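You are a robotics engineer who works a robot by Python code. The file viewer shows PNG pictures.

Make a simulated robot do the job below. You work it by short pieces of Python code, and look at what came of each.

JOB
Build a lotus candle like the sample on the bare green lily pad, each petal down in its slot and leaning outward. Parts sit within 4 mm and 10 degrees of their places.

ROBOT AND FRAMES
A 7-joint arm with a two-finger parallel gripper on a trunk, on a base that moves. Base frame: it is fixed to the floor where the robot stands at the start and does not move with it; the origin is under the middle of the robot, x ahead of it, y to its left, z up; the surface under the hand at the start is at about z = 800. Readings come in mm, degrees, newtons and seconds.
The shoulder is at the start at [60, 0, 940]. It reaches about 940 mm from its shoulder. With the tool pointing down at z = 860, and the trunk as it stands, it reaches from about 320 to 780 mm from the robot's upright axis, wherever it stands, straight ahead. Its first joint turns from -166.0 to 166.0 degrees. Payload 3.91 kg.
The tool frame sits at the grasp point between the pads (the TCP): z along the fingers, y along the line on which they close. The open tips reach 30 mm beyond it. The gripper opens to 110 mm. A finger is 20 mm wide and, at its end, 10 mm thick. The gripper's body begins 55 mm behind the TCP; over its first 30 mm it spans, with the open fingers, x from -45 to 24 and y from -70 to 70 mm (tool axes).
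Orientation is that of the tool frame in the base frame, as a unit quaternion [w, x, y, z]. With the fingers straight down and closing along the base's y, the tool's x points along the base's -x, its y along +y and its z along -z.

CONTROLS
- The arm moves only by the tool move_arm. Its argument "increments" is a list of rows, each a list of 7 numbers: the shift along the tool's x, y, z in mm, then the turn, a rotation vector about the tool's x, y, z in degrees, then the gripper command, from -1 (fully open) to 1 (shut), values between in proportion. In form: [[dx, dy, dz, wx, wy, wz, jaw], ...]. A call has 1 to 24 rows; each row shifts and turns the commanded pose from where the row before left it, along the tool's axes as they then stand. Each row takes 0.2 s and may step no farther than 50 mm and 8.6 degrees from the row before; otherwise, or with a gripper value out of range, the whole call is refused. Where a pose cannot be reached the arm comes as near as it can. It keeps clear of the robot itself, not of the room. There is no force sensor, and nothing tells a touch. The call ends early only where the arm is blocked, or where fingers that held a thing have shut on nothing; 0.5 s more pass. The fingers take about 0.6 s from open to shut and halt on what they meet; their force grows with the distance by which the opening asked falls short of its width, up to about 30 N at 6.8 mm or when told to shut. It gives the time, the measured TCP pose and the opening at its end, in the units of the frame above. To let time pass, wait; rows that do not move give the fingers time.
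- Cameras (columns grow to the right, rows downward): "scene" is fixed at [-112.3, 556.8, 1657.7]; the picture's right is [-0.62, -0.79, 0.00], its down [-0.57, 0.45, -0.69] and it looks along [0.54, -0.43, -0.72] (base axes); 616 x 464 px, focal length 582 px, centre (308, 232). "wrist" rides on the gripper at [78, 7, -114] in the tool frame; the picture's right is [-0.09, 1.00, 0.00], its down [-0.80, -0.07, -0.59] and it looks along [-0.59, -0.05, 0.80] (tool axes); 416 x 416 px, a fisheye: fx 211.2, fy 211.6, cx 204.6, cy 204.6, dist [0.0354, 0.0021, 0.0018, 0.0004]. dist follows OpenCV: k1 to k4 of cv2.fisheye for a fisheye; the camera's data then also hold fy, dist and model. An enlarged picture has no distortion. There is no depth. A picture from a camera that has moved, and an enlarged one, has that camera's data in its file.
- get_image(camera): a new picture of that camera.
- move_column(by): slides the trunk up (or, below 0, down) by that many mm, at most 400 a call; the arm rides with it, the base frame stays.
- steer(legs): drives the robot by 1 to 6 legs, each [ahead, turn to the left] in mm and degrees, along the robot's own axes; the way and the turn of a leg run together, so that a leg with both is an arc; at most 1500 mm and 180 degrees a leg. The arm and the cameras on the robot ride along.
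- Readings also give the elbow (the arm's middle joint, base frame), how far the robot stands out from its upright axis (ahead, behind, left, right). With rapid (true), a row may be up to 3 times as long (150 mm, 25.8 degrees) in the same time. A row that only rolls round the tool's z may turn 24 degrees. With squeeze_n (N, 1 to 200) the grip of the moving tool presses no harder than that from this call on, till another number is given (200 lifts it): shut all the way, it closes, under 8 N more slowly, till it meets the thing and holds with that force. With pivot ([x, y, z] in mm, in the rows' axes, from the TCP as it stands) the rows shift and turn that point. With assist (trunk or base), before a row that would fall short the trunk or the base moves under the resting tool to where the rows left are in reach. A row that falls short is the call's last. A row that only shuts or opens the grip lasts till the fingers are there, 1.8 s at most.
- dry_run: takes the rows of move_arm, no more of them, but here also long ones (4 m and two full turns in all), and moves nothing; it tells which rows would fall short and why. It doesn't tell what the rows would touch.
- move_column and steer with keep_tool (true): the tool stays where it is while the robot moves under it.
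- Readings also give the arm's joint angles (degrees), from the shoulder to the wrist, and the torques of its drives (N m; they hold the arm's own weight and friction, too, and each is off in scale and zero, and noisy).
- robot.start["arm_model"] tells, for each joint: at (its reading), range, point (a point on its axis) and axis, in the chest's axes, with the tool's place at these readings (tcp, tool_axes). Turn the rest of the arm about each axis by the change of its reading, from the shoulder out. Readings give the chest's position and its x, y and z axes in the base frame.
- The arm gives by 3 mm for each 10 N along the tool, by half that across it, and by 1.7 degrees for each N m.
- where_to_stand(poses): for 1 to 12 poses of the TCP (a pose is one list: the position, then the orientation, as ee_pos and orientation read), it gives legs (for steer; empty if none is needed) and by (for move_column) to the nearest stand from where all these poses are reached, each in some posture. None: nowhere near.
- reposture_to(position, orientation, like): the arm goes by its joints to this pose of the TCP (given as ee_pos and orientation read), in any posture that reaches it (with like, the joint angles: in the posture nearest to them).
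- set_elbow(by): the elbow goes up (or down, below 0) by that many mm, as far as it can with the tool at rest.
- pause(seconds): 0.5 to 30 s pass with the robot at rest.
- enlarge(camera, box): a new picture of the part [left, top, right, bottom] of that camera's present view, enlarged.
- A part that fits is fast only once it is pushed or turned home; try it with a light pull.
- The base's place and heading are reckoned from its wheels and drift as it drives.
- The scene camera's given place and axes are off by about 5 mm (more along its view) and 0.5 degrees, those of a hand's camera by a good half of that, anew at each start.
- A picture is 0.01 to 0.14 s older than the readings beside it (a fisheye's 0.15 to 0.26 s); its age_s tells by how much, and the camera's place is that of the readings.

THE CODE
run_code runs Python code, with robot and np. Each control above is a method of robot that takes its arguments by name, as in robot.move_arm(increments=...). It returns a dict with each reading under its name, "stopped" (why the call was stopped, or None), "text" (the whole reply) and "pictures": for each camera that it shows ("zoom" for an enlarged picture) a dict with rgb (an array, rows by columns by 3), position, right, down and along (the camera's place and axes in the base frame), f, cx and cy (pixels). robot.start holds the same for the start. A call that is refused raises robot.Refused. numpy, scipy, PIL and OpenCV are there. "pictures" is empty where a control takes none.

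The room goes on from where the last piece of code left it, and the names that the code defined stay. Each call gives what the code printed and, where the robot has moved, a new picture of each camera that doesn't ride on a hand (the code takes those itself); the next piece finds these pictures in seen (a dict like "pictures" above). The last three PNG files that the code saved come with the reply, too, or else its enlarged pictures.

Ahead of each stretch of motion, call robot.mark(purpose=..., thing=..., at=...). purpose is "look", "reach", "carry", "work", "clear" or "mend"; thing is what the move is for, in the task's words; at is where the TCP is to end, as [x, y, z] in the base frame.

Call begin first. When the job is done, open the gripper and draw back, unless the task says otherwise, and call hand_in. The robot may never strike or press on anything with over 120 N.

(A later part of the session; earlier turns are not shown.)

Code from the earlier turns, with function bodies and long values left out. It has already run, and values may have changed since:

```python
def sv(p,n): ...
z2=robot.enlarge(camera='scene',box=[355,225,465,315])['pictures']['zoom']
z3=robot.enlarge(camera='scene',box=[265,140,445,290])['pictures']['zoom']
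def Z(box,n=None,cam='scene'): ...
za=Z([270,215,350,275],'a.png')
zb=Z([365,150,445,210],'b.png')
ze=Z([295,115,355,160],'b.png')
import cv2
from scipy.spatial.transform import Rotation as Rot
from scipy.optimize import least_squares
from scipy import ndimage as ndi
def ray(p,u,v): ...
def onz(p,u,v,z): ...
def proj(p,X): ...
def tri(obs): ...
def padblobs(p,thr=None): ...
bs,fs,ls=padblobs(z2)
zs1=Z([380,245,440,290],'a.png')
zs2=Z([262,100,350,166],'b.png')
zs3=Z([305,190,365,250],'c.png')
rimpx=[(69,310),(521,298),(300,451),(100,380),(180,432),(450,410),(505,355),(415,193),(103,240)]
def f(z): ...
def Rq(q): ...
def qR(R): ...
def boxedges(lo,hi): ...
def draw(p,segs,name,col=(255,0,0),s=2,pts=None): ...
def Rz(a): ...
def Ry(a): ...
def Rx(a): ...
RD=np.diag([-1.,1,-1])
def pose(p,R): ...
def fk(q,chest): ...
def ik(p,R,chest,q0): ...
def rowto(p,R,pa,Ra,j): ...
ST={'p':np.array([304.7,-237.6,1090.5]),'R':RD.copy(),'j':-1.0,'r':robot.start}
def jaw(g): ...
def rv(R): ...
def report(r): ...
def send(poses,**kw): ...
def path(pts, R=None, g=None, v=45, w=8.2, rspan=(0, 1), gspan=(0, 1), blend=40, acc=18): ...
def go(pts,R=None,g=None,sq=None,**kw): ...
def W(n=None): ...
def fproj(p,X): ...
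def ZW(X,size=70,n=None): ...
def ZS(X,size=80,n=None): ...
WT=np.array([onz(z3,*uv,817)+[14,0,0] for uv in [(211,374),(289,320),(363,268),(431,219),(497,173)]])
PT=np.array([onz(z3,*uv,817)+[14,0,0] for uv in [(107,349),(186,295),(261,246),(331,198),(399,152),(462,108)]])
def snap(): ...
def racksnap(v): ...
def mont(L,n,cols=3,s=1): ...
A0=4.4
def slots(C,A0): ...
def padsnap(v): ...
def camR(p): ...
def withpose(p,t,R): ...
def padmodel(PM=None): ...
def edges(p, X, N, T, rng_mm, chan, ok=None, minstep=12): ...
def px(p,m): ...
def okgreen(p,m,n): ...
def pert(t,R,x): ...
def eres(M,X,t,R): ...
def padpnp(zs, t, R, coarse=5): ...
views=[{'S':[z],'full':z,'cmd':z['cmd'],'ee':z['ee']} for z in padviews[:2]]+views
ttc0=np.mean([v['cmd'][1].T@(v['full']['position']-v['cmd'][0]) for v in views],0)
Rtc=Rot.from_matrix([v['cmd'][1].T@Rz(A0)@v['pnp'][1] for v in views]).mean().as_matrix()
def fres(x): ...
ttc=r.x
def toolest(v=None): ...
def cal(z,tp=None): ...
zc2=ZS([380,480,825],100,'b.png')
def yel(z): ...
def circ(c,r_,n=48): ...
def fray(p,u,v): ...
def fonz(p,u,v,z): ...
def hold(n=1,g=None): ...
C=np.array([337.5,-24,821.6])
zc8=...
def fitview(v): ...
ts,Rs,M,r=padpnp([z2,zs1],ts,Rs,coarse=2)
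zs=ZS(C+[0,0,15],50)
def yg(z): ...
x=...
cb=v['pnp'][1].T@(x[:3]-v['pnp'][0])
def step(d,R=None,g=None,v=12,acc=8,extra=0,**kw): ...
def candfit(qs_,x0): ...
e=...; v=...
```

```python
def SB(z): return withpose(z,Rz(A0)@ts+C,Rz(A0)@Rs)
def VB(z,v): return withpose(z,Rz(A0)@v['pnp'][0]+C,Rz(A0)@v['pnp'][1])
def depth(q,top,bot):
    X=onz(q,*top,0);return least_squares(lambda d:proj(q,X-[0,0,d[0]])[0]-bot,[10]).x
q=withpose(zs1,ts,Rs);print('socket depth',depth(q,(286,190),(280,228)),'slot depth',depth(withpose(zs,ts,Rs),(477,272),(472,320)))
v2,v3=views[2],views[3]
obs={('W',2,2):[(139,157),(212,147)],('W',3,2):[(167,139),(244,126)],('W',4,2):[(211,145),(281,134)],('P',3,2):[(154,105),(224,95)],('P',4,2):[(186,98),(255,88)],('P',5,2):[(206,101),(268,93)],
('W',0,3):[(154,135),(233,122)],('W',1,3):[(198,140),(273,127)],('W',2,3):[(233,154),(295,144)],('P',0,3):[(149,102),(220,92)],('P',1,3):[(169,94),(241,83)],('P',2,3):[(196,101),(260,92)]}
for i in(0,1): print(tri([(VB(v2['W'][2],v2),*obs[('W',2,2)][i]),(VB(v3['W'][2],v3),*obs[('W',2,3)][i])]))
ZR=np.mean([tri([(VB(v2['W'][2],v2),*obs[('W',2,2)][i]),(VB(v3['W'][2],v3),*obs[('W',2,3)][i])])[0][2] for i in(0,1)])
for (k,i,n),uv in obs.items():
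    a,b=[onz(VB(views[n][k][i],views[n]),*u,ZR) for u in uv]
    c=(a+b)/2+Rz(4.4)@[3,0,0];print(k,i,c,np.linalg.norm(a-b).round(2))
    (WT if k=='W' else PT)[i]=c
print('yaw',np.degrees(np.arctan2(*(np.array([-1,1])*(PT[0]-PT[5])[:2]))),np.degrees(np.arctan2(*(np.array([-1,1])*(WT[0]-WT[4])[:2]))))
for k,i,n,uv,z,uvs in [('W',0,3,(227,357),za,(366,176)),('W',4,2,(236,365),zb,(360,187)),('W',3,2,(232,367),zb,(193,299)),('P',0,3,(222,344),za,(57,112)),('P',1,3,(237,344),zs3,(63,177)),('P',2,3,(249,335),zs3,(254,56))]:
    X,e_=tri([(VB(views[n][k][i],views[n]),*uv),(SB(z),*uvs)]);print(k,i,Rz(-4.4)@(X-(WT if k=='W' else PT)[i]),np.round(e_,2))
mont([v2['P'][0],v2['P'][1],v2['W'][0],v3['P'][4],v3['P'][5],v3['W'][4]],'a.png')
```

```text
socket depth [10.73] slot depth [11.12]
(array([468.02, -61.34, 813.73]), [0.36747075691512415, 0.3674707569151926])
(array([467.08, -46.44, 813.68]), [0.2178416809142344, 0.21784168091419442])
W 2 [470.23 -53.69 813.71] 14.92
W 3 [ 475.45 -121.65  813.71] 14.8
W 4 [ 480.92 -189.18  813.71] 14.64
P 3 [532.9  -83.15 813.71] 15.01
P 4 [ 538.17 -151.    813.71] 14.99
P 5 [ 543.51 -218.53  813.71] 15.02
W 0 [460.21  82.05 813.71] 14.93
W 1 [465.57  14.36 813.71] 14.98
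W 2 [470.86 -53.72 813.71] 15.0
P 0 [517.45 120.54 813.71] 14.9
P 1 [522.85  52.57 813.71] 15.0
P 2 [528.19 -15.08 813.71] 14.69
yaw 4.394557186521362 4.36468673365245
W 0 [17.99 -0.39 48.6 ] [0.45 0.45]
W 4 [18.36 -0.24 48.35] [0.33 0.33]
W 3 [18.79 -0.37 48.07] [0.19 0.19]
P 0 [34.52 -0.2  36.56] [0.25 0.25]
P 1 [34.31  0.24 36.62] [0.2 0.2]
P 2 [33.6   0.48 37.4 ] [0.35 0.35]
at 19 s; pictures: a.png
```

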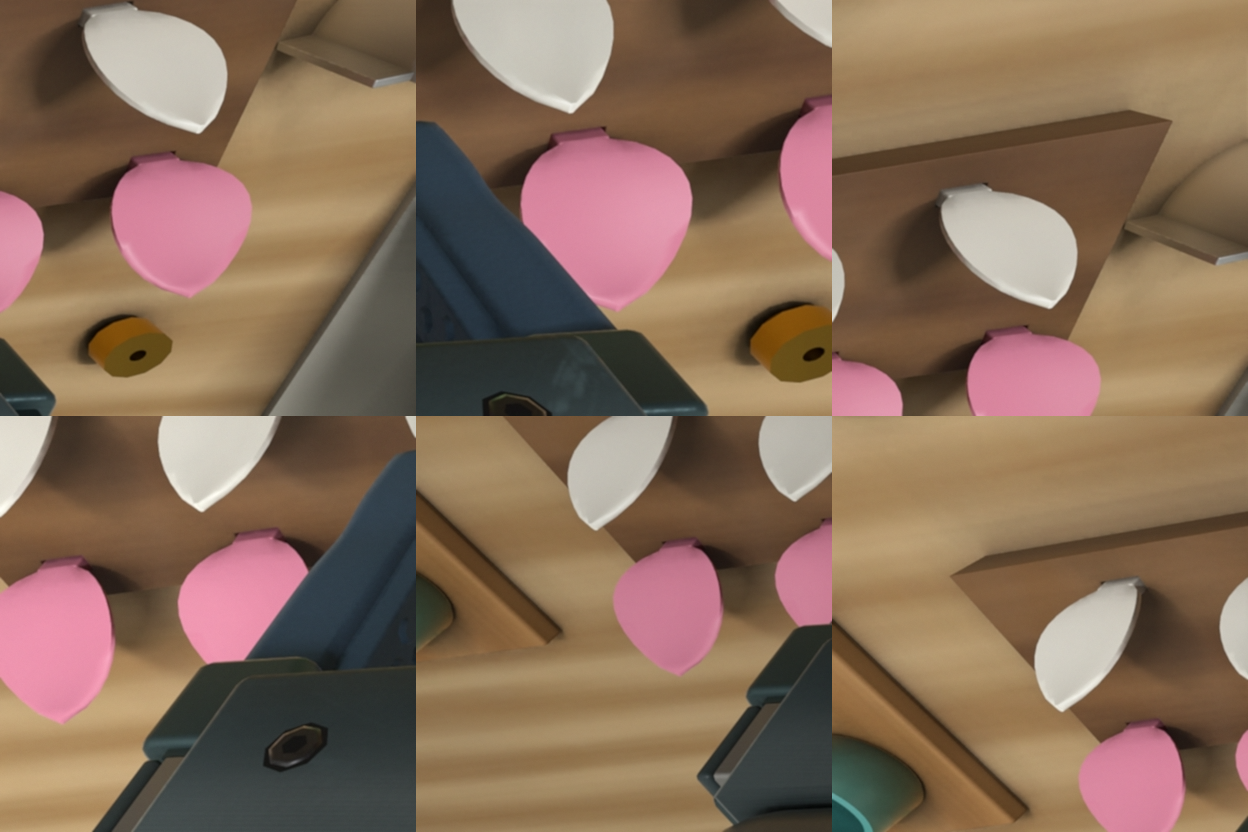

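```python
def linefit(A):
    n=len(A);c=A.mean(0);return np.array([c+Rz(4.38)@[0,68*((n-1)/2-i),0] for i in range(n)])
WT=linefit(WT);PT=linefit(PT)
def pinkch(z): im=z['rgb'].astype(float);return ((im[...,0]+im[...,2])/2-im[...,1])/(im.sum(2)/3+10)*255
def whitech(z): im=z['rgb'].astype(float);return np.minimum(im[...,2],im[...,1])/(im.max(2)+8)*255
def rim(x,s):
    # rim curve (r,t,z) in the slot's frame
    r=np.polyval(x[0:4],s);z=np.polyval(x[4:8],s)
    from scipy.interpolate import CubicSpline
    t=CubicSpline(np.linspace(0,1,7),np.r_[x[8:14],0])(s)
    return np.stack([r,t,z],1)
def fitrim(kind):
    T=WT if kind=='W' else PT;ch=whitech if kind=='W' else pinkch
    L=[]
    for i in range(len(T)):
        for q in [VB(v2[kind][i],v2),VB(v3[kind][i],v3),SB(za),SB(zb),SB(zs3)]:
            u=proj(q,T[i]+([9,0,26] if kind=='W' else [17,0,20]))[0];H,Wd=q['rgb'].shape[:2]
            if not(70<u[0]<Wd-70 and 70<u[1]<H-70):continue
            m=ndi.gaussian_filter(ch(q),0.7)>(165 if kind=='W' else 45)
            l,n=ndi.label(m);k=l[int(u[1]),int(u[0])]
            if k==0:continue
            m=ndi.binary_fill_holes(l==k)
            sd=ndi.distance_transform_edt(~m)-ndi.distance_transform_edt(m)
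            L.append((q,i,sd*((T[i]-q['position'])@q['along']-20)/q['f']))
    s=np.linspace(0.12,0.95,30)
    tip=(18,47.5) if kind=='W' else (33.5,36.2)
    x0=np.r_[0,0,tip[0],0.5,0,0,tip[1]-3,3,np.array([6,12,15,15,12.5,7])*(1 if kind=='W' else 1.3)]
    def res(x):
        X=rim(x,s);X=np.r_[X,X*[1,-1,1]]@Rz(4.38).T;o=[]
        for q,i,sd in L:
            u=proj(q,X+T[i]);o.append(ndi.map_coordinates(sd,[u[:,1],u[:,0]],order=1,mode='nearest')+0.8)
        return np.r_[np.concatenate(o),(x-x0)*0.05]
    r=least_squares(res,x0,loss='cauchy',f_scale=0.4);print(kind,len(L),np.median(np.abs(r.fun)));print(rim(r.x,np.linspace(0,1,11)))
    return r.x
rimW=fitrim('W');rimP=fitrim('P')
def rimsegs(x,p,R):
    X=rim(x,np.linspace(0,1,30));X=np.r_[X,(X*[1,-1,1])[::-1]]@R.T+p;return list(zip(X[:-1],X[1:]))
draw(SB(zs3),sum([rimsegs(rimP,p,Rz(4.38)) for p in PT]+[rimsegs(rimW,p,Rz(4.38)) for p in WT],[]),'a.png')
q=SB(zs2)
for z in(895,905,915):
    P=np.array([onz(q,u,v,z) for u,v in rimpx]);print(z,least_squares(lambda c:np.hypot(P[:,0]-c[0],P[:,1]-c[1])-c[2],[P[:,0].mean(),P[:,1].mean(),65]).x)
cs,_=cv2.findContours(fs.astype(np.uint8),cv2.RETR_EXTERNAL,cv2.CHAIN_APPROX_NONE);P=np.array([onz(SB(z2),u,v,C[2]) for u,v in cs[0][:,0]]);print('pad R',np.median(np.hypot(*(P-C)[:,:2].T)))
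q=SB(z3);X=onz(q,138,232,800);print('box corner',X,least_squares(lambda d:proj(q,X+[0,0,d[0]])[0]-[137,138],[10]).x)
Z([312,122,338,150],'b.png');Z([278,124,304,152],'c.png')
```

```text
W 14 0.16516408951903627
[[-0.31 10.67  7.36]
 [-0.31 12.6  11.34]
 [ 0.48 14.43 15.28]
 [ 1.91 15.87 19.18]
 [ 3.85 16.63 23.09]
 [ 6.15 16.51 27.02]
 [ 8.68 15.43 31.  ]
 [11.3  13.51 35.05]
 [13.86 10.66 39.2 ]
 [16.23  6.35 43.48]
 [18.27  0.   47.89]]
P 15 0.17496189617123054
[[-0.47 15.61  8.05]
 [ 1.82 18.55 11.88]
 [ 4.28 20.4  14.95]
 [ 6.94 21.4  17.46]
 [ 9.84 21.74 19.61]
 [13.02 21.44 21.6 ]
 [16.54 20.42 23.62]
 [20.43 18.71 25.89]
 [24.73 15.75 28.59]
 [29.48 10.04 31.94]
 [34.73 -0.   36.13]]
895 [686.77 -47.76  68.6 ]
905 [676.43 -39.77  67.7 ]
915 [666.1  -31.77  66.8 ]
pad R 67.55043063019647
box corner [597.06  33.31 800.  ] [85.05]
at 19 s; pictures: a.png, b.png, c.png
```

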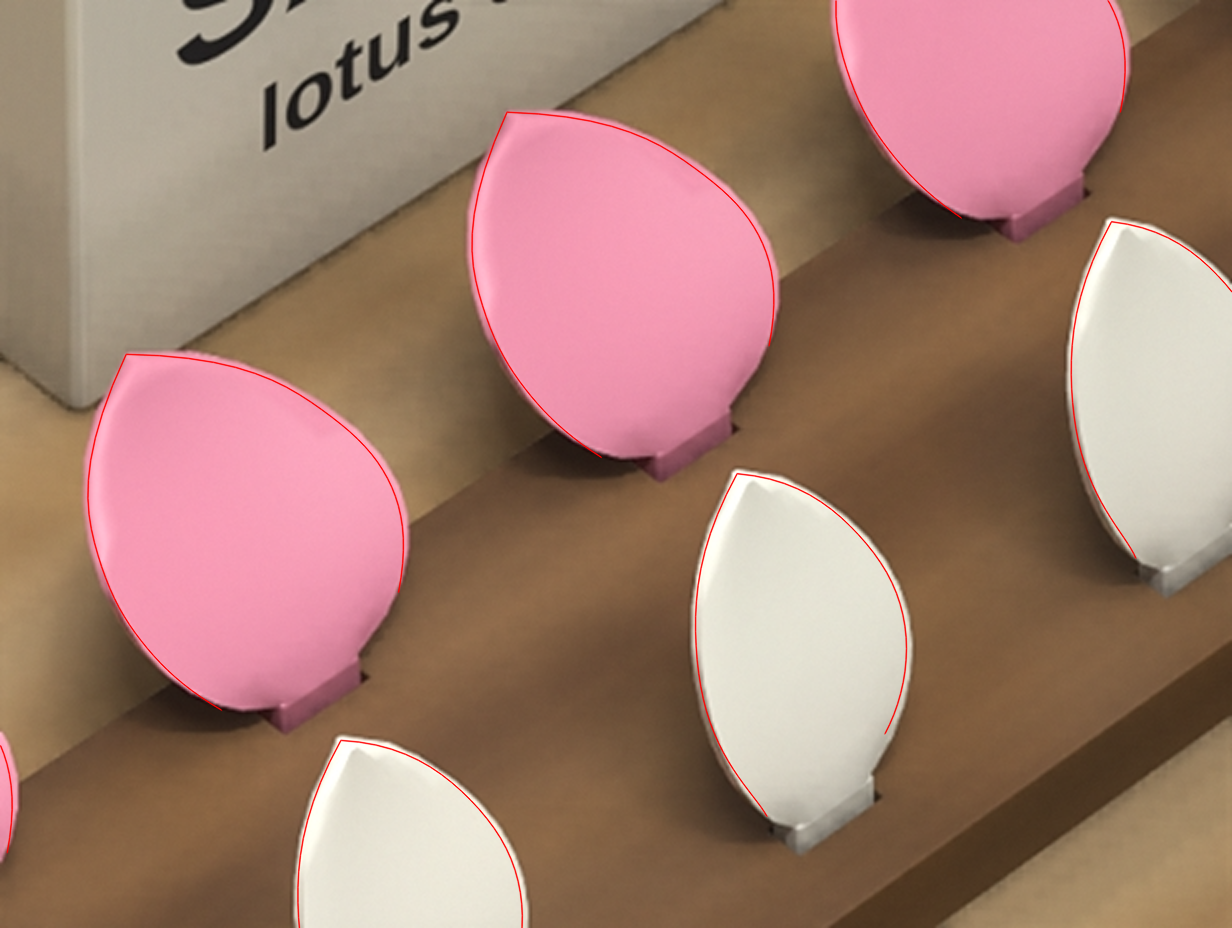

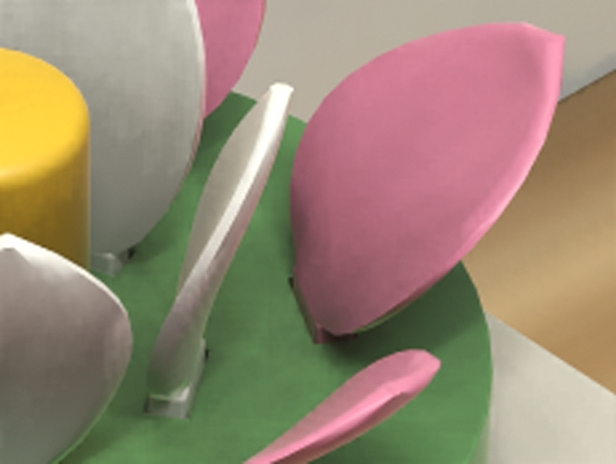

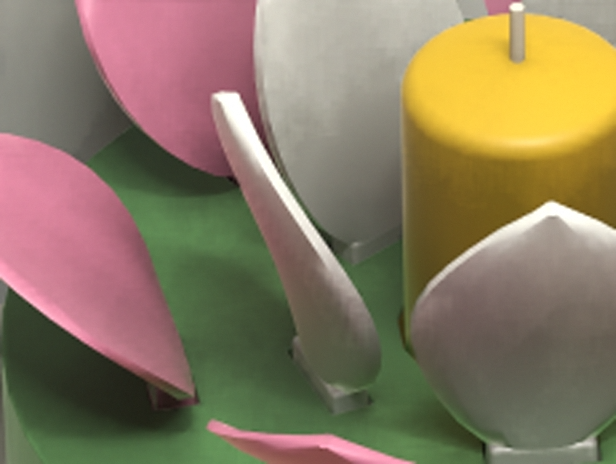

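```python
RY=4.38
GP=np.array([13.5,0,19.6]);RPK=Rz(RY)@Ry(-5)@RD
def pinkpick(i): return PT[i]+Rz(RY)@GP-RPK@[0,0,21]
OFF=np.array([1.0,0.3,0.3])
robot.mark(purpose='clear',thing='yellow candle',at=[337,-24,915])
r=send(hold(1,57))
tp=pinkpick(1)-OFF
robot.mark(purpose='reach',thing='pink petal',at=list(map(float,tp)))
r=go([ST['p']*[1,1,0]+[0,0,918],tp*[1,1,0]+[0,0,918],tp+[0,0,22]],R=RPK,blend=25)
w=W('a.png');z=ZW(PT[1]+[15,0,18],80)
draw(cal(z),rimsegs(rimP,PT[1],Rz(RY)),'b.png');mont([ZS(C+[0,0,15],80),ZS(PT[1]+[15,0,50],140)],'c.png',2)
```

```text
t 19.8 pos [336.5, -24.1, 869.6] err [ 0.35 -0.09  0.39] rot err [-0.11 -0.03  0.02] gap 56.4 stop None
   q [8.8, -14.0, 3.3, 129.1, 0.7, 65.0, -35.9] tau [-0.28, -5.08, 0.11, -7.74, 0.03, 0.12, -0.02] chest [0.0, -0.4, 810.0]
t 22.1 pos [532.4, 54.0, 873.8] err [-0.96  0.82 -2.13] rot err [ 0.04 -0.16  0.1 ] gap 56.4 stop None
   q [2.8, 12.6, 10.9, 99.3, -2.8, 63.2, 4.6] tau [-0.27, -15.08, 0.74, -7.82, 0.07, -0.05, -0.08] chest [0.0, -0.4, 810.0]
at 22 s; pictures: scene, a.png, b.png, c.png
```

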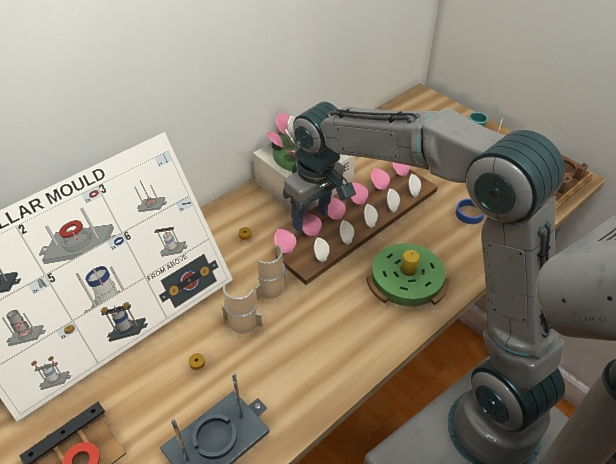

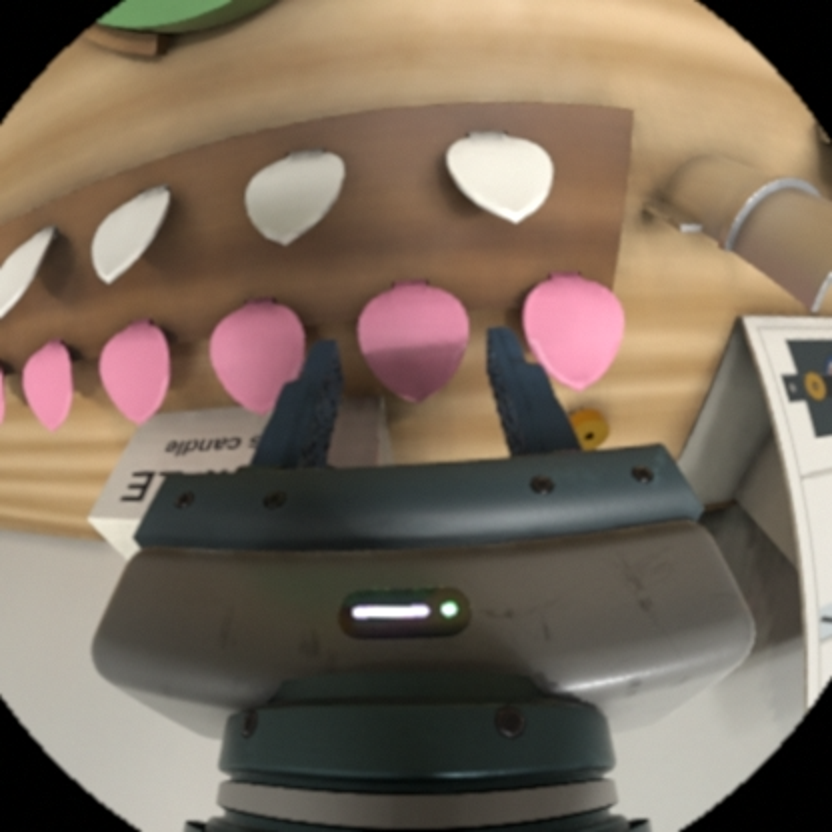

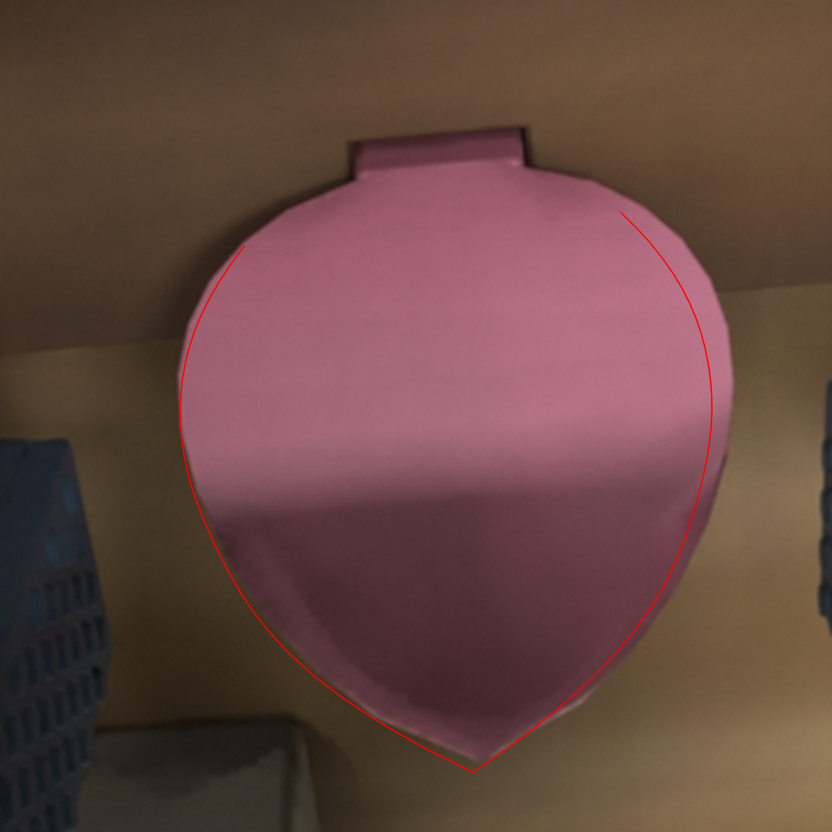

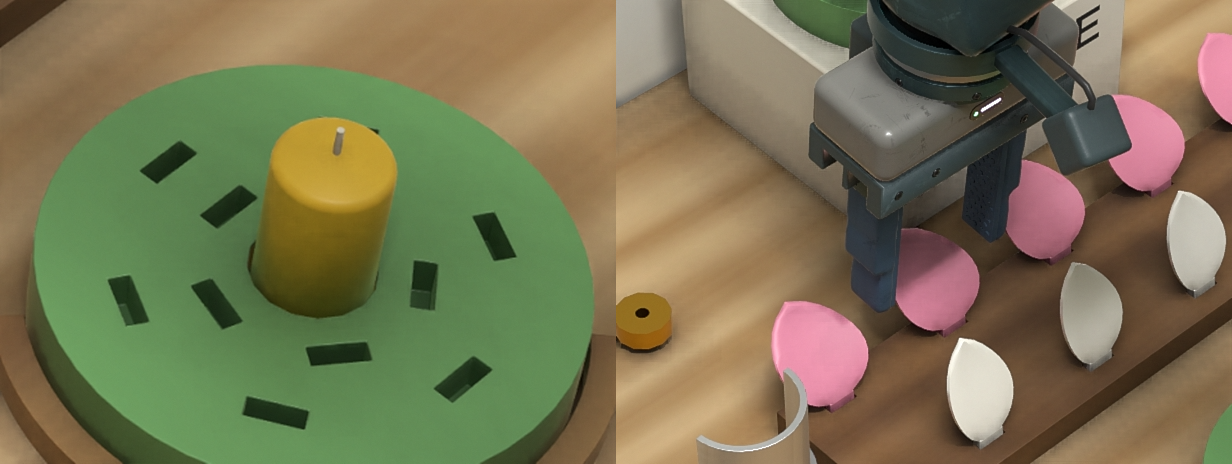

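```python
print('candle bottom in tool',ttc+Rtc@cb, 'wick',onz(withpose(zc8,ttc,Rtc),200,345,8))
q=SB(ZS(C+[0,0,15],80));r_=least_squares(lambda h:proj(q,C+[0,0,h[0]])[0]-[337.5,152],[40]);print('candle top',r_.x,r_.fun)
def sdist(q,kind,X):
    ch=whitech if kind=='W' else pinkch
    u=proj(q,X)[0];m=ndi.gaussian_filter(ch(q),0.7)>(165 if kind=='W' else 45)
    l,n=ndi.label(m);k=l[int(u[1]),int(u[0])];assert k>0
    m=ndi.binary_fill_holes(l==k)
    return (ndi.distance_transform_edt(~m)-ndi.distance_transform_edt(m))*((X-q['position'])@q['along'])/q['f']
def pinkrel(i,name=None):
    # where the petal is, with the hand taken to be at its commanded place
    z=ZW(PT[i]+[15,0,18],90);p,R=toolest();q=cal(z,(np.r_[ST['p'][:2],p[2]],R))
    sd=sdist(q,'P',PT[i]+[15,0,20]);X=rim(rimP,np.linspace(0.1,0.95,30));X=np.r_[X,X*[1,-1,1]]@Rz(RY).T+PT[i]
    def res(x):
        u=proj(q,X+[x[0],x[1],0]);return ndi.map_coordinates(sd,[u[:,1],u[:,0]],order=1,mode='nearest')+0.8
    r=least_squares(res,[0.1,0.1],loss='soft_l1',f_scale=0.4);d=np.r_[r.x,0];print('petal offset',d,np.median(np.abs(r.fun)).round(2))
    if name: draw(q,rimsegs(rimP,PT[i]+d,Rz(RY)),name)
    return d
d=pinkrel(1)
r=go([pinkpick(1)+d],g=52,v=14,acc=8)
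d2=pinkrel(1);print('left to centre',Rz(-RY)@(pinkpick(1)+d2-ST['p']))
zp0=ZW(PT[1]+[10,0,10],90)
if abs((Rz(-RY)@(pinkpick(1)+d2-ST['p']))[1])<1:
    r=send(hold(1,0),squeeze_n=12)
    zp1=ZW(PT[1]+[10,0,10],90);grasp=(ST['p']-d2,ST['R'])
    robot.mark(purpose='carry',thing='pink petal',at=[395,-20,862])
    r=go([ST['p']+Rz(RY)@[1.1,0,13],ST['p']+Rz(RY)@[0,0,66]],v=25,acc=7,blend=6)
    zp2=ZW(ST['p']+[-2,0,-35],90);mont([zp0,zp1,zp2],'a.png');ZS(ST['p']+[0,0,-30],70,'b.png');ZW(ST['p']+[-14,0,-45],36,'c.png')
```

```text
candle bottom in tool [ 0.95 -0.1  57.96] wick [ 0.33 -0.12  8.  ]
candle top [42.83] [-3.34 -0.65]
petal offset [-0.85  0.28  0.  ] 0.08
t 23.1 pos [533.2, 54.1, 853.4] err [-0.3   0.34 -0.83] rot err [ 0.16 -0.04 -0.01] gap 52.7 stop None
   q [2.7, 13.6, 10.8, 101.6, -3.1, 59.9, 4.7] tau [-0.45, -14.55, 0.77, -8.26, -0.01, -0.1, -0.03] chest [0.0, -0.4, 810.0]
petal offset [-2.61  1.28  0.  ] 0.19
left to centre [-1.68  1.13  0.  ]
at 23 s; pictures: scene, 327_zoom.png, 331_zoom.png, 334_zoom.png
```

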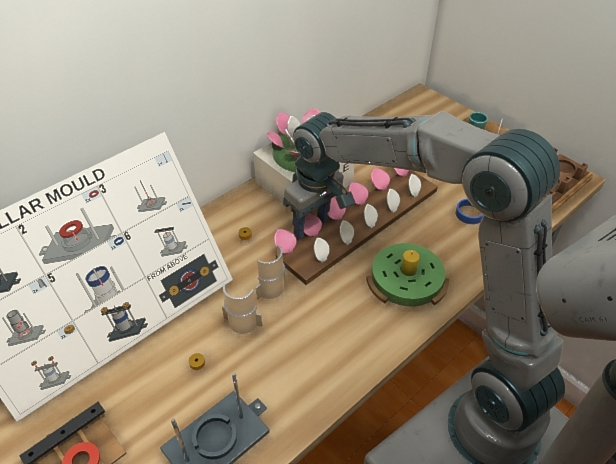

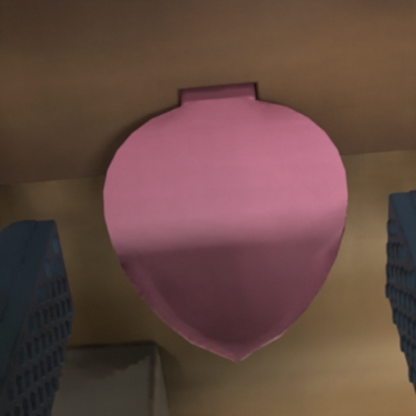

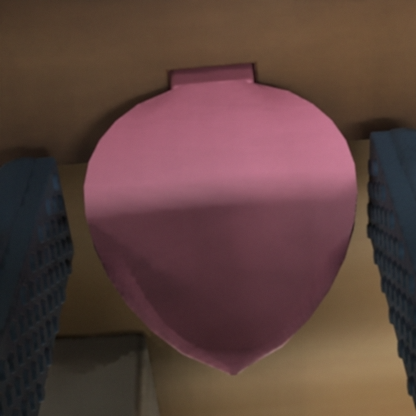

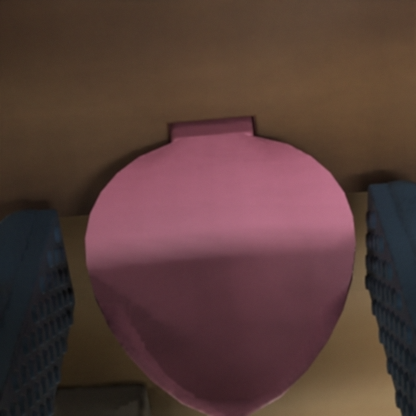

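```python
zt=ZS(C+[0,0,25],50);zu=ZS([674.5,-38.3,935],42)
mont([draw(SB(zt),circ(C+[-0.3,-0.5,0],15)+circ(C+[-0.3,-0.5,38],15),None,s=1,pts=np.array([C+[-0.3,-0.5,41],C+[-0.3,-0.5,48]])),draw(SB(zu),circ([674.5,-38.3,945],15),None,s=1,pts=np.array([[674.5,-38.3,948],[674.5,-38.3,955]])),draw(SB(zs1),circ(C+[0,0,-10],15.6),None,s=1),zc2],'d.png',2)
robot.mark(purpose='reach',thing='pink petal',at=list(map(float,pinkpick(1)+d2)))
r=send([(pinkpick(1)+d2,RPK,ST['j']),(pinkpick(1)+d2,RPK,1.0)],squeeze_n=12)
zp1=ZW(PT[1]+[10,0,10],90);grasp=(ST['p']-d2,ST['R'])
robot.mark(purpose='carry',thing='pink petal',at=[395,-20,862])
if r['finger_gap']>38:
    r=go([ST['p']+Rz(RY)@[1.1,0,13],ST['p']+Rz(RY)@[0,0,66]],v=25,acc=7,blend=6)
zp2=ZW(ST['p']+[-2,0,-35],90);mont([zp0,zp1,zp2,ZW(ST['p']+[-14,0,-45],36)],'a.png',2,1.5);ZS(ST['p']+[0,0,-30],70,'b.png')
```

```text
t 24.0 pos [531.1, 54.9, 852.5] err [-0.65  0.14 -1.73] rot err [ 0.16 -0.04 -0.01] gap 43.8 stop None
   q [2.6, 13.4, 10.9, 101.9, -3.1, 59.8, 5.0] tau [-0.28, -14.85, 0.71, -7.98, 0.0, -0.04, -0.06] chest [0.0, -0.4, 810.0]
t 25.7 pos [531.9, 55.5, 921.0] err [0.15 0.74 0.77] rot err [ 0.05 -0.28 -0.02] gap 43.8 stop None
   q [2.5, 11.0, 10.9, 93.7, -2.4, 70.4, 4.4] tau [-0.42, -14.05, 0.65, -7.94, -0.01, -0.08, -0.02] chest [0.0, -0.4, 810.0]
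at 26 s; pictures: scene, d.png, a.png, b.png
```

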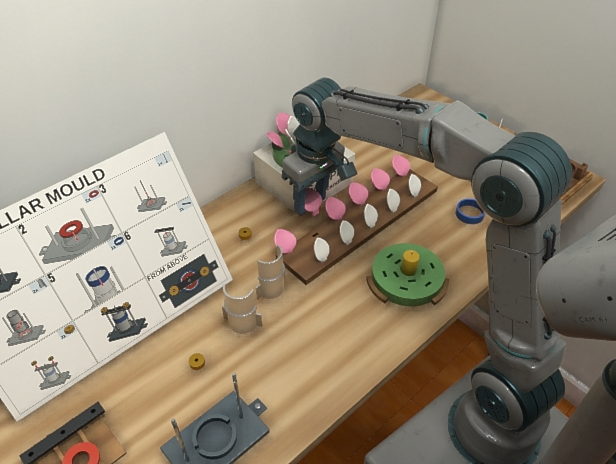

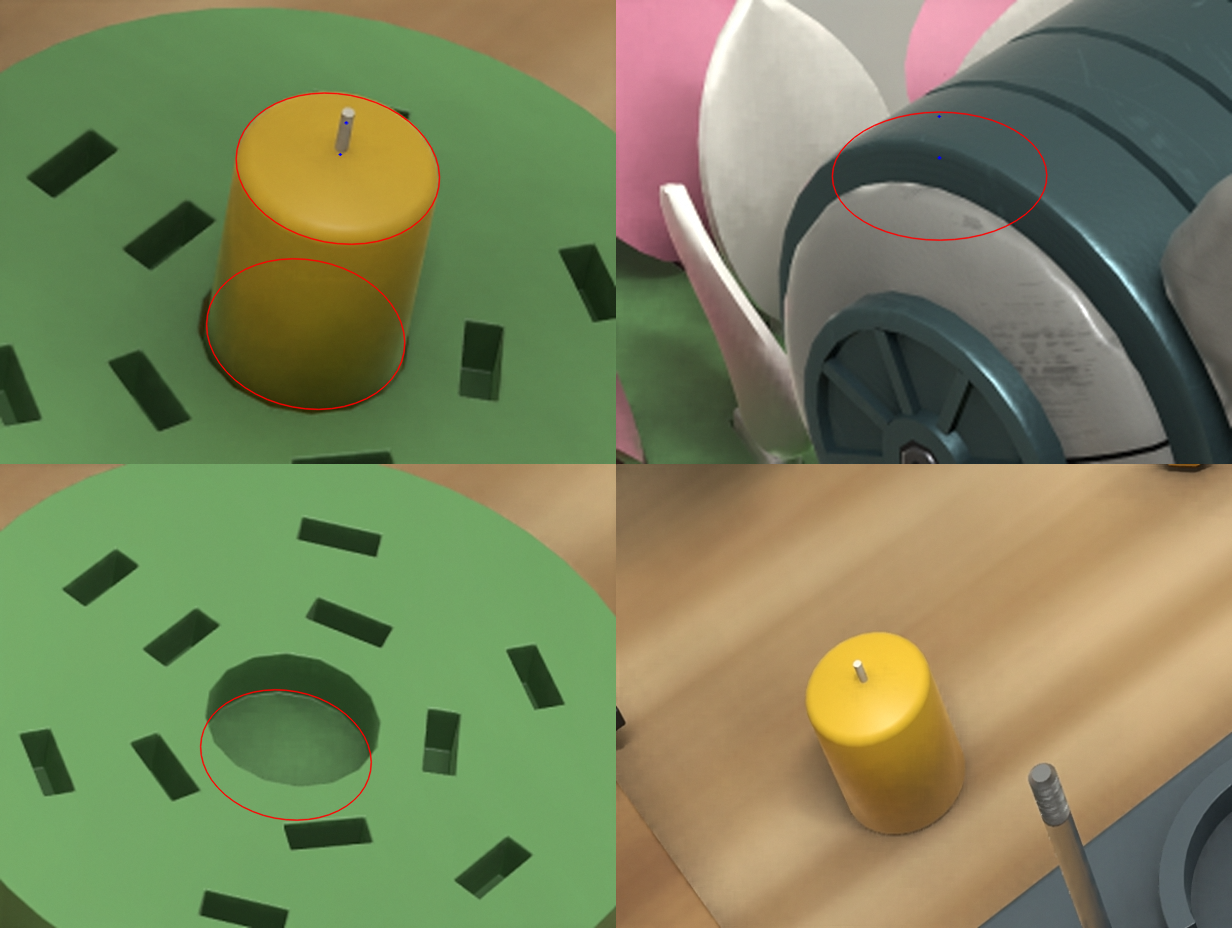

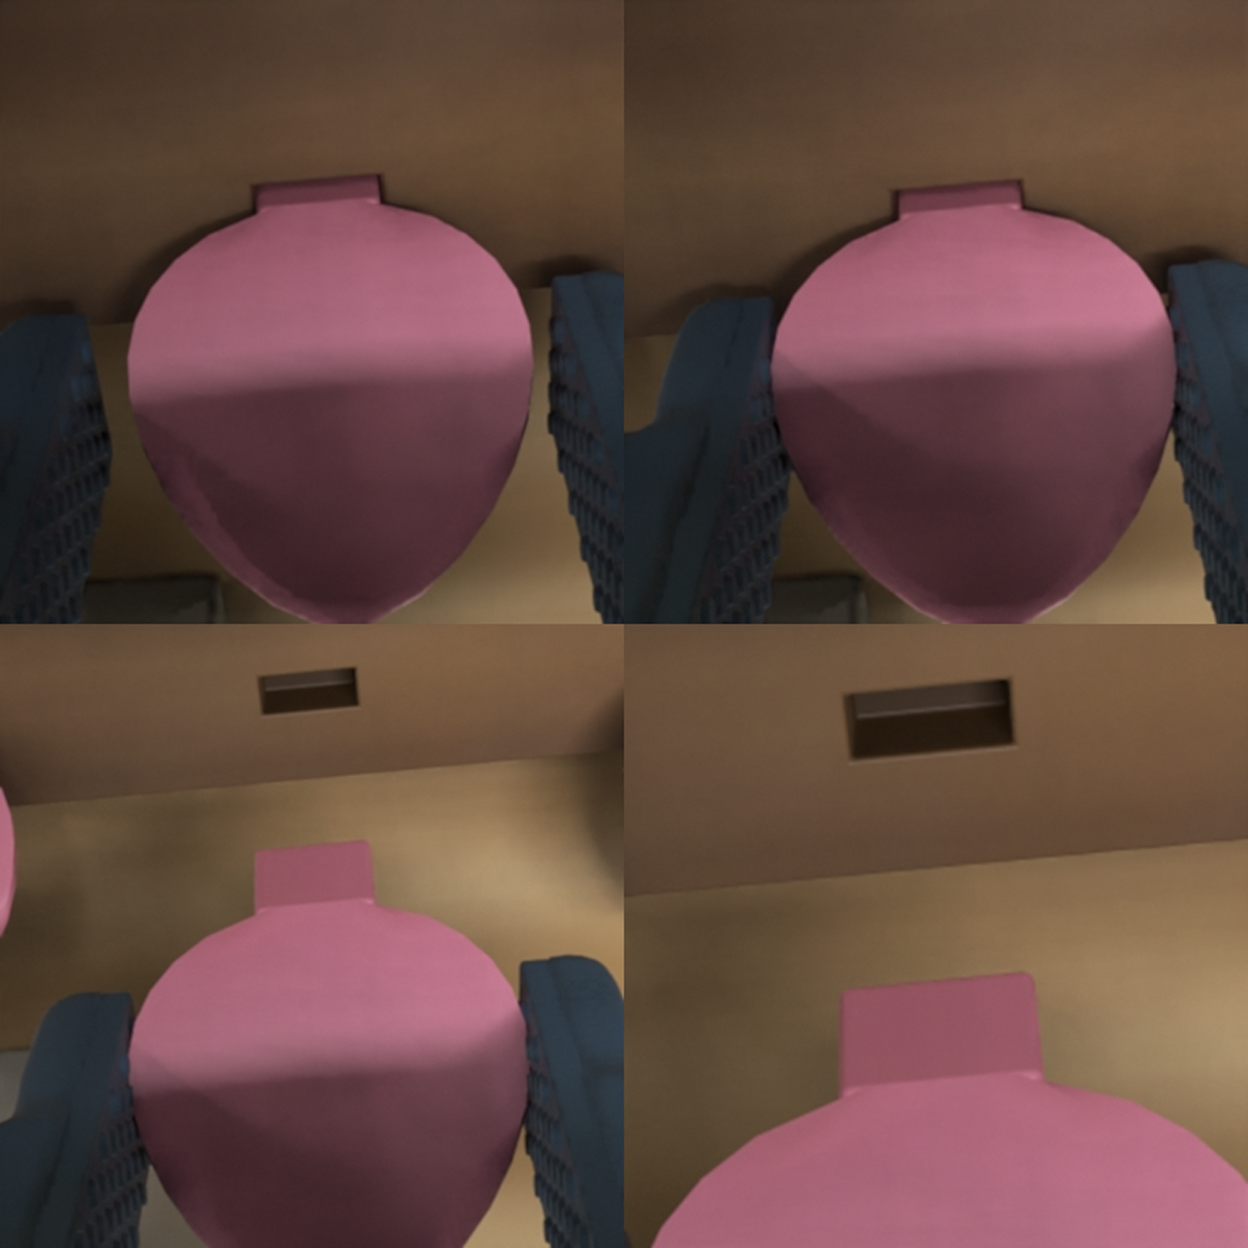

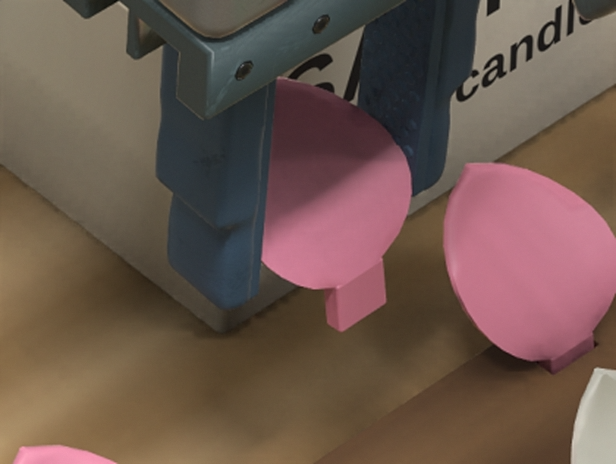

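```python
SC=np.array([674.5,-38.3,907])
im1=draw(SB(ze),circ(SC+[0,0,38],15),None,s=1,pts=np.array([SC+[0,0,41],SC+[0,0,48]]))
q=SB(zc2);b=candfit([dict(q,position=q['position']-[374,495,0])],[0,0,800])+[374,495,0];print(b)
im2=draw(q,circ(b,15)+circ(b+[0,0,49],15),None,s=1,pts=np.array([b+[0,0,52],b+[0,0,59]]))
mont([im1,im2],'c.png',2)
TILT=5.0;TW,TT=14.0,5.0
# petal frame: origin at the tab's bottom centre, x outward, z up the tab
R_rk=Ry(TILT);o_rk=np.array([-0.5,0,-10.8])
def rimpts(kind,s):
    X=rim(rimW if kind=='W' else rimP,s);X=np.r_[X,X*[1,-1,1]];return (X-o_rk)@R_rk
Rp=Rz(RY)@R_rk;pp=PT[1]+Rz(RY)@o_rk
IH=(grasp[1].T@(pp-grasp[0]),grasp[1].T@Rp);print('in hand',IH[0],rv(IH[1]))
def petsegs(kind,p,R):
    X=rimpts(kind,np.linspace(0,1,30));X=np.r_[X[:30],X[30:][::-1]]@R.T+p
    return list(zip(X[:-1],X[1:]))+[(p+R@a,p+R@b) for a,b in boxedges([-TT/2,-TW/2,0],[TT/2,TW/2,15])]
zw=ZW(ST['p']+[-2,0,-25],96);zw2=ZW(ST['p']+[-14,0,-45],50);zs_=ZS(ST['p']+[-5,0,-35],48)
p_,R_=toolest()
mont([draw(withpose(z,ttc,Rtc),petsegs('P',*IH),None) for z in(zw,zw2)],'a.png',2,0.8)
draw(SB(zs_),petsegs('P',p_+[1.5,0,0]+R_@IH[0],R_@IH[1]),'b.png');
```

```text
[377.68 495.86 800.  ]
in hand [16.6  -0.   50.06] [  -0. -170.    0.]
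at 26 s; pictures: c.png, a.png, b.png
```

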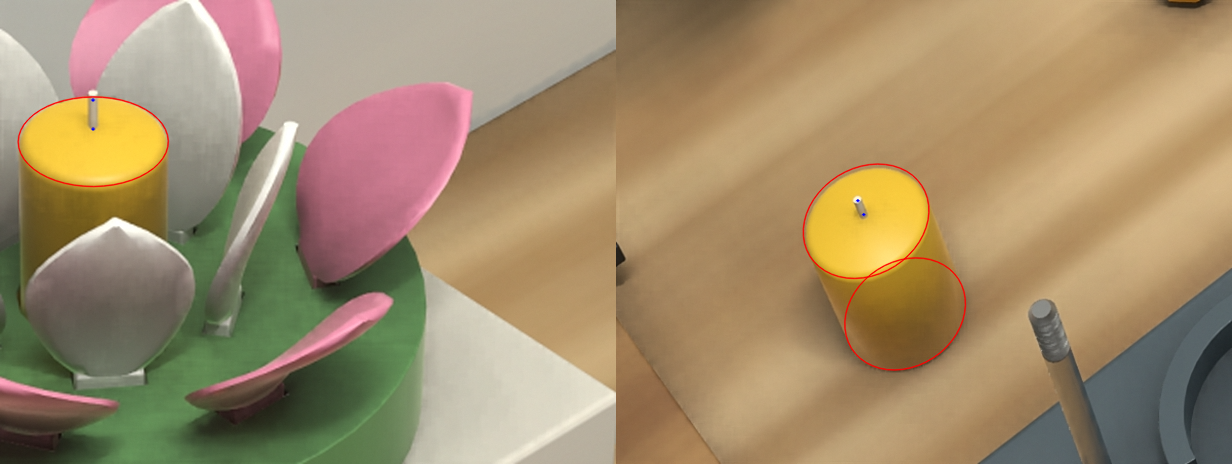

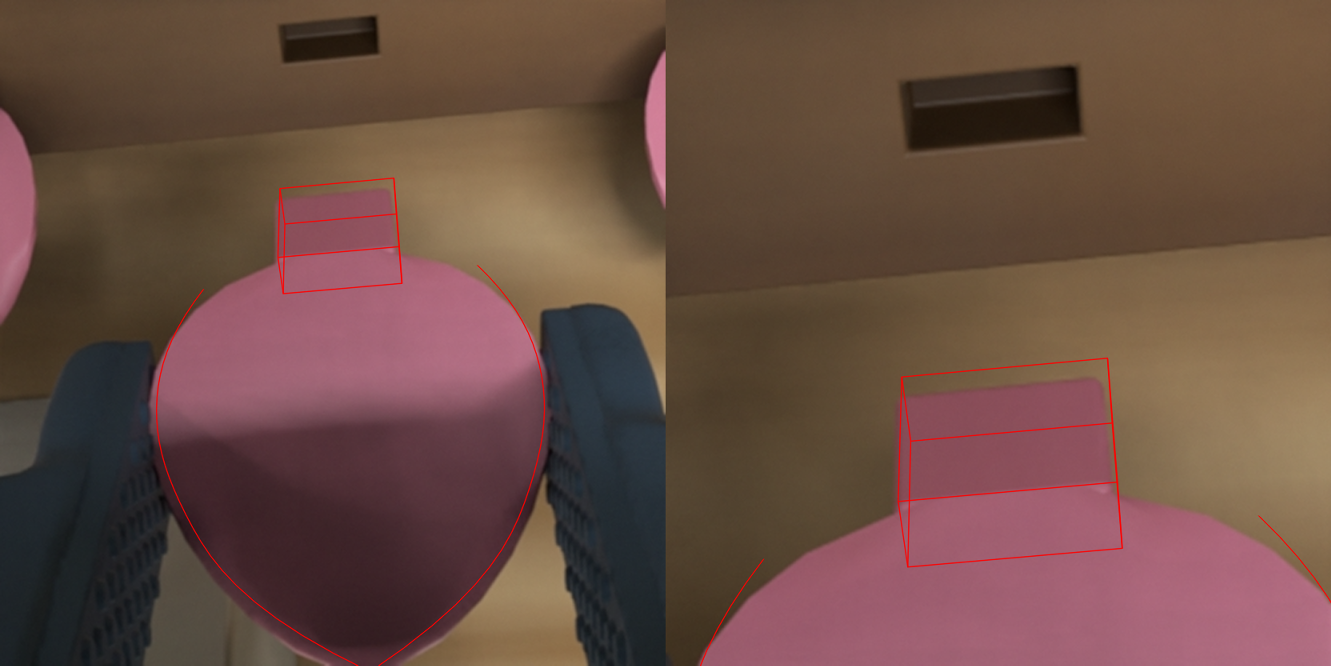

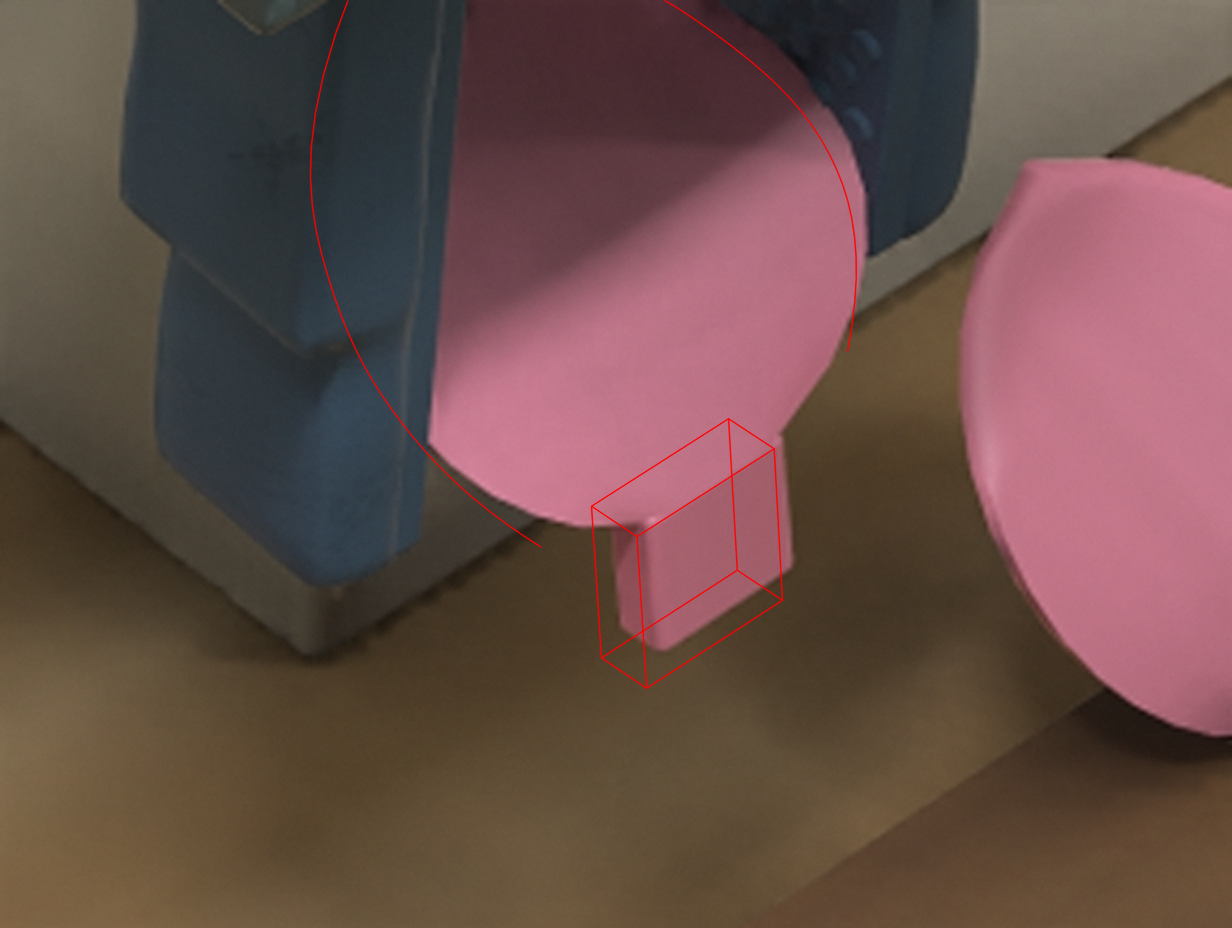

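```python
def slotpose(kind,k):
    a=A0+(60*k if kind=='P' else 72*k);return C+Rz(a)@[47 if kind=='P' else 27,0,0],Rz(a)
IH=(IH[0]+[-0.3,-0.4,-1.8],IH[1])
def toolfor(p,R,ih): Rt=R@ih[1].T;return p-Rt@ih[0],Rt
sp,sR=slotpose('P',0)
tp,tR=toolfor(sp+[0,0,5],sR,IH)
robot.mark(purpose='carry',thing='pink petal',at=list(map(float,tp-[0,0,14])))
P_=path([ST['p']+[-20,-8,8],tp*[1,1,0]+[0,0,926],tp],R=tR,blend=30);r=send(P_+P_[-1:])
RHO=0.5
def tabmodel(cam,dims,zmax=9):
    # silhouette sample points of the rounded tab seen from cam (petal frame)
    a,b=dims[0]/2-RHO,dims[1]/2-RHO;X=[];T=[];N=[]
    def add(pts,t,n1,n2):
        for p in pts:
            p=np.array(p,float);d=cam-p
            if (d@n1)*(d@n2)<0:
                n=np.cross(d,t);n/=np.linalg.norm(n);n*=np.sign(n@(np.array(n1)+n2));X.append(p);T.append(t);N.append(n)
    for sx in(-1,1):
        add([(sx*a,y,RHO) for y in np.linspace(-5.5,5.5,12)],[0,1,0],[sx,0,0],[0,0,-1])
        add([(x,sx*b,RHO) for x in np.linspace(-1.2,1.2,4)],[1,0,0],[0,sx,0],[0,0,-1])
        for sy in(-1,1): add([(sx*a,sy*b,z) for z in np.linspace(1.8,zmax,8)],[0,0,1],[sx,0,0],[0,sy,0])
    return np.array(X),np.array(T,float),np.array(N)
def okpink(p,m,n):
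    a=px(p,m+3.5*n);b=px(p,m-3.5*n);return b[0]>1.2*b[1] and a[1]>0.95*a[0] and a[1]>a[2]
def okwhite(p,m,n):
    a=px(p,m+3.5*n);b=px(p,m-3.5*n);return b[0]>0.8*b[1] and b[2]<1.15*b[0] and b[0]<1.2*b[1] and b[2]>0.6*b[1] and a[1]>1.1*a[0] and a[1]>a[2]
def tabch(q,kind):
    im=q['rgb'].astype(float);return im[...,1]-im[...,0] if kind=='P' else 0.5*im[...,1]-0.5*im[...,0]-0.5*im[...,2]
DIM=[5.0,14.0]
def tabfit(qs,kind,p,R,sig=(2,2,1.5,3,3,3),rngs=(2.2,1.2,0.6,0.4),freedims=False):
    x=np.zeros(8);ch=[tabch(q,kind) for q in qs];S=np.r_[sig,[1,1] if freedims else [1e-3,1e-3]]
    def ps(x): return p+R@x[:3],R@Rot.from_rotvec(np.radians(x[3:6])).as_matrix()
    for rng in rngs:
        pp,RR=ps(x);M=[]
        for q,c in zip(qs,ch):
            X,T,N=tabmodel(RR.T@(q['position']-pp),DIM)
            K=np.stack([np.sign(X[:,0])*(np.abs(X[:,0])>1.5),np.sign(X[:,1])*(np.abs(X[:,1])>6),0*X[:,0]],1)/2
            E=edges(q,(X+RHO*N+K*[x[6],x[7],0])@RR.T+pp,N@RR.T,T@RR.T,rng,c,okpink if kind=='P' else okwhite,minstep=8)
            i=E[:,0].astype(int);M.append((q,(X+RHO*N)[i],K[i],E))
        def res(x):
            pp,RR=ps(x)
            return np.concatenate([((proj(q,(X+K*[x[6],x[7],0])@RR.T+pp)-E[:,1:3])*E[:,3:5]).sum(1)/E[:,5] for q,X,K,E in M if len(E)]+[x/S*0.15])
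        r=least_squares(res,x,loss='soft_l1',f_scale=rng*0.25);x=r.x
    print('tab n',[len(m[3]) for m in M],'mad',np.median(np.abs(r.fun[:-8])).round(3),'dx',x)
    return ps(x)
def tabsegs(p,R): return [(p+R@a,p+R@b) for a,b in boxedges([-DIM[0]/2,-DIM[1]/2,0],[DIM[0]/2,DIM[1]/2,12])]
v=snap();padsnap(v);fitview(v);pt,Rt=v['tool'];p=pt+Rt@IH[0];R=Rt@IH[1]
qw=VB(ZW(p+[0,0,4],44),v);qs=SB(ZS(p+[0,0,4],40))
p1,R1=tabfit([qw,qs],'P',p,R,freedims=True);print('vs slot',sR.T@(p1-sp),rv(sR.T@R1))
p2,R2=tabfit([qw],'P',p,R);print('wrist only',sR.T@(p2-sp),rv(sR.T@R2))
draw(qw,tabsegs(p1,R1),'a.png');draw(qs,tabsegs(p1,R1),'b.png');
```

```text
t 27.5 pos [393.0, -19.5, 878.1] err [ 1.02 -0.09  1.14] rot err [-0.04  0.13 -0.03] gap 43.8 stop None
   q [8.7, -11.0, 3.9, 125.5, 2.7, 55.8, -10.6] tau [-0.66, -6.24, 0.38, -8.37, 0.02, -0.08, -0.01] chest [0.1, -0.5, 810.0]
pnp n 270 mad 0.047 tool-cmd [1.49 0.08 2.33] tool-ee [0.47 0.17 1.19] rot-cmd [-0.28  0.19  0.06] rot-ee [-0.23  0.06  0.09]
tab n [16, 31] mad 0.013 dx [-0.31 -0.03 -0.91 -0.45  1.26  0.31 -0.17 -0.05]
vs slot [ 0.99 -0.31  6.46] [-0.71  1.47  0.37]
tab n [28] mad 0.011 dx [ 0.03 -0.06  0.23 -0.81 -0.07  0.1  -0.    0.  ]
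wrist only [ 1.33 -0.33  7.59] [-1.07  0.14  0.16]
at 28 s; pictures: scene, a.png, b.png
```

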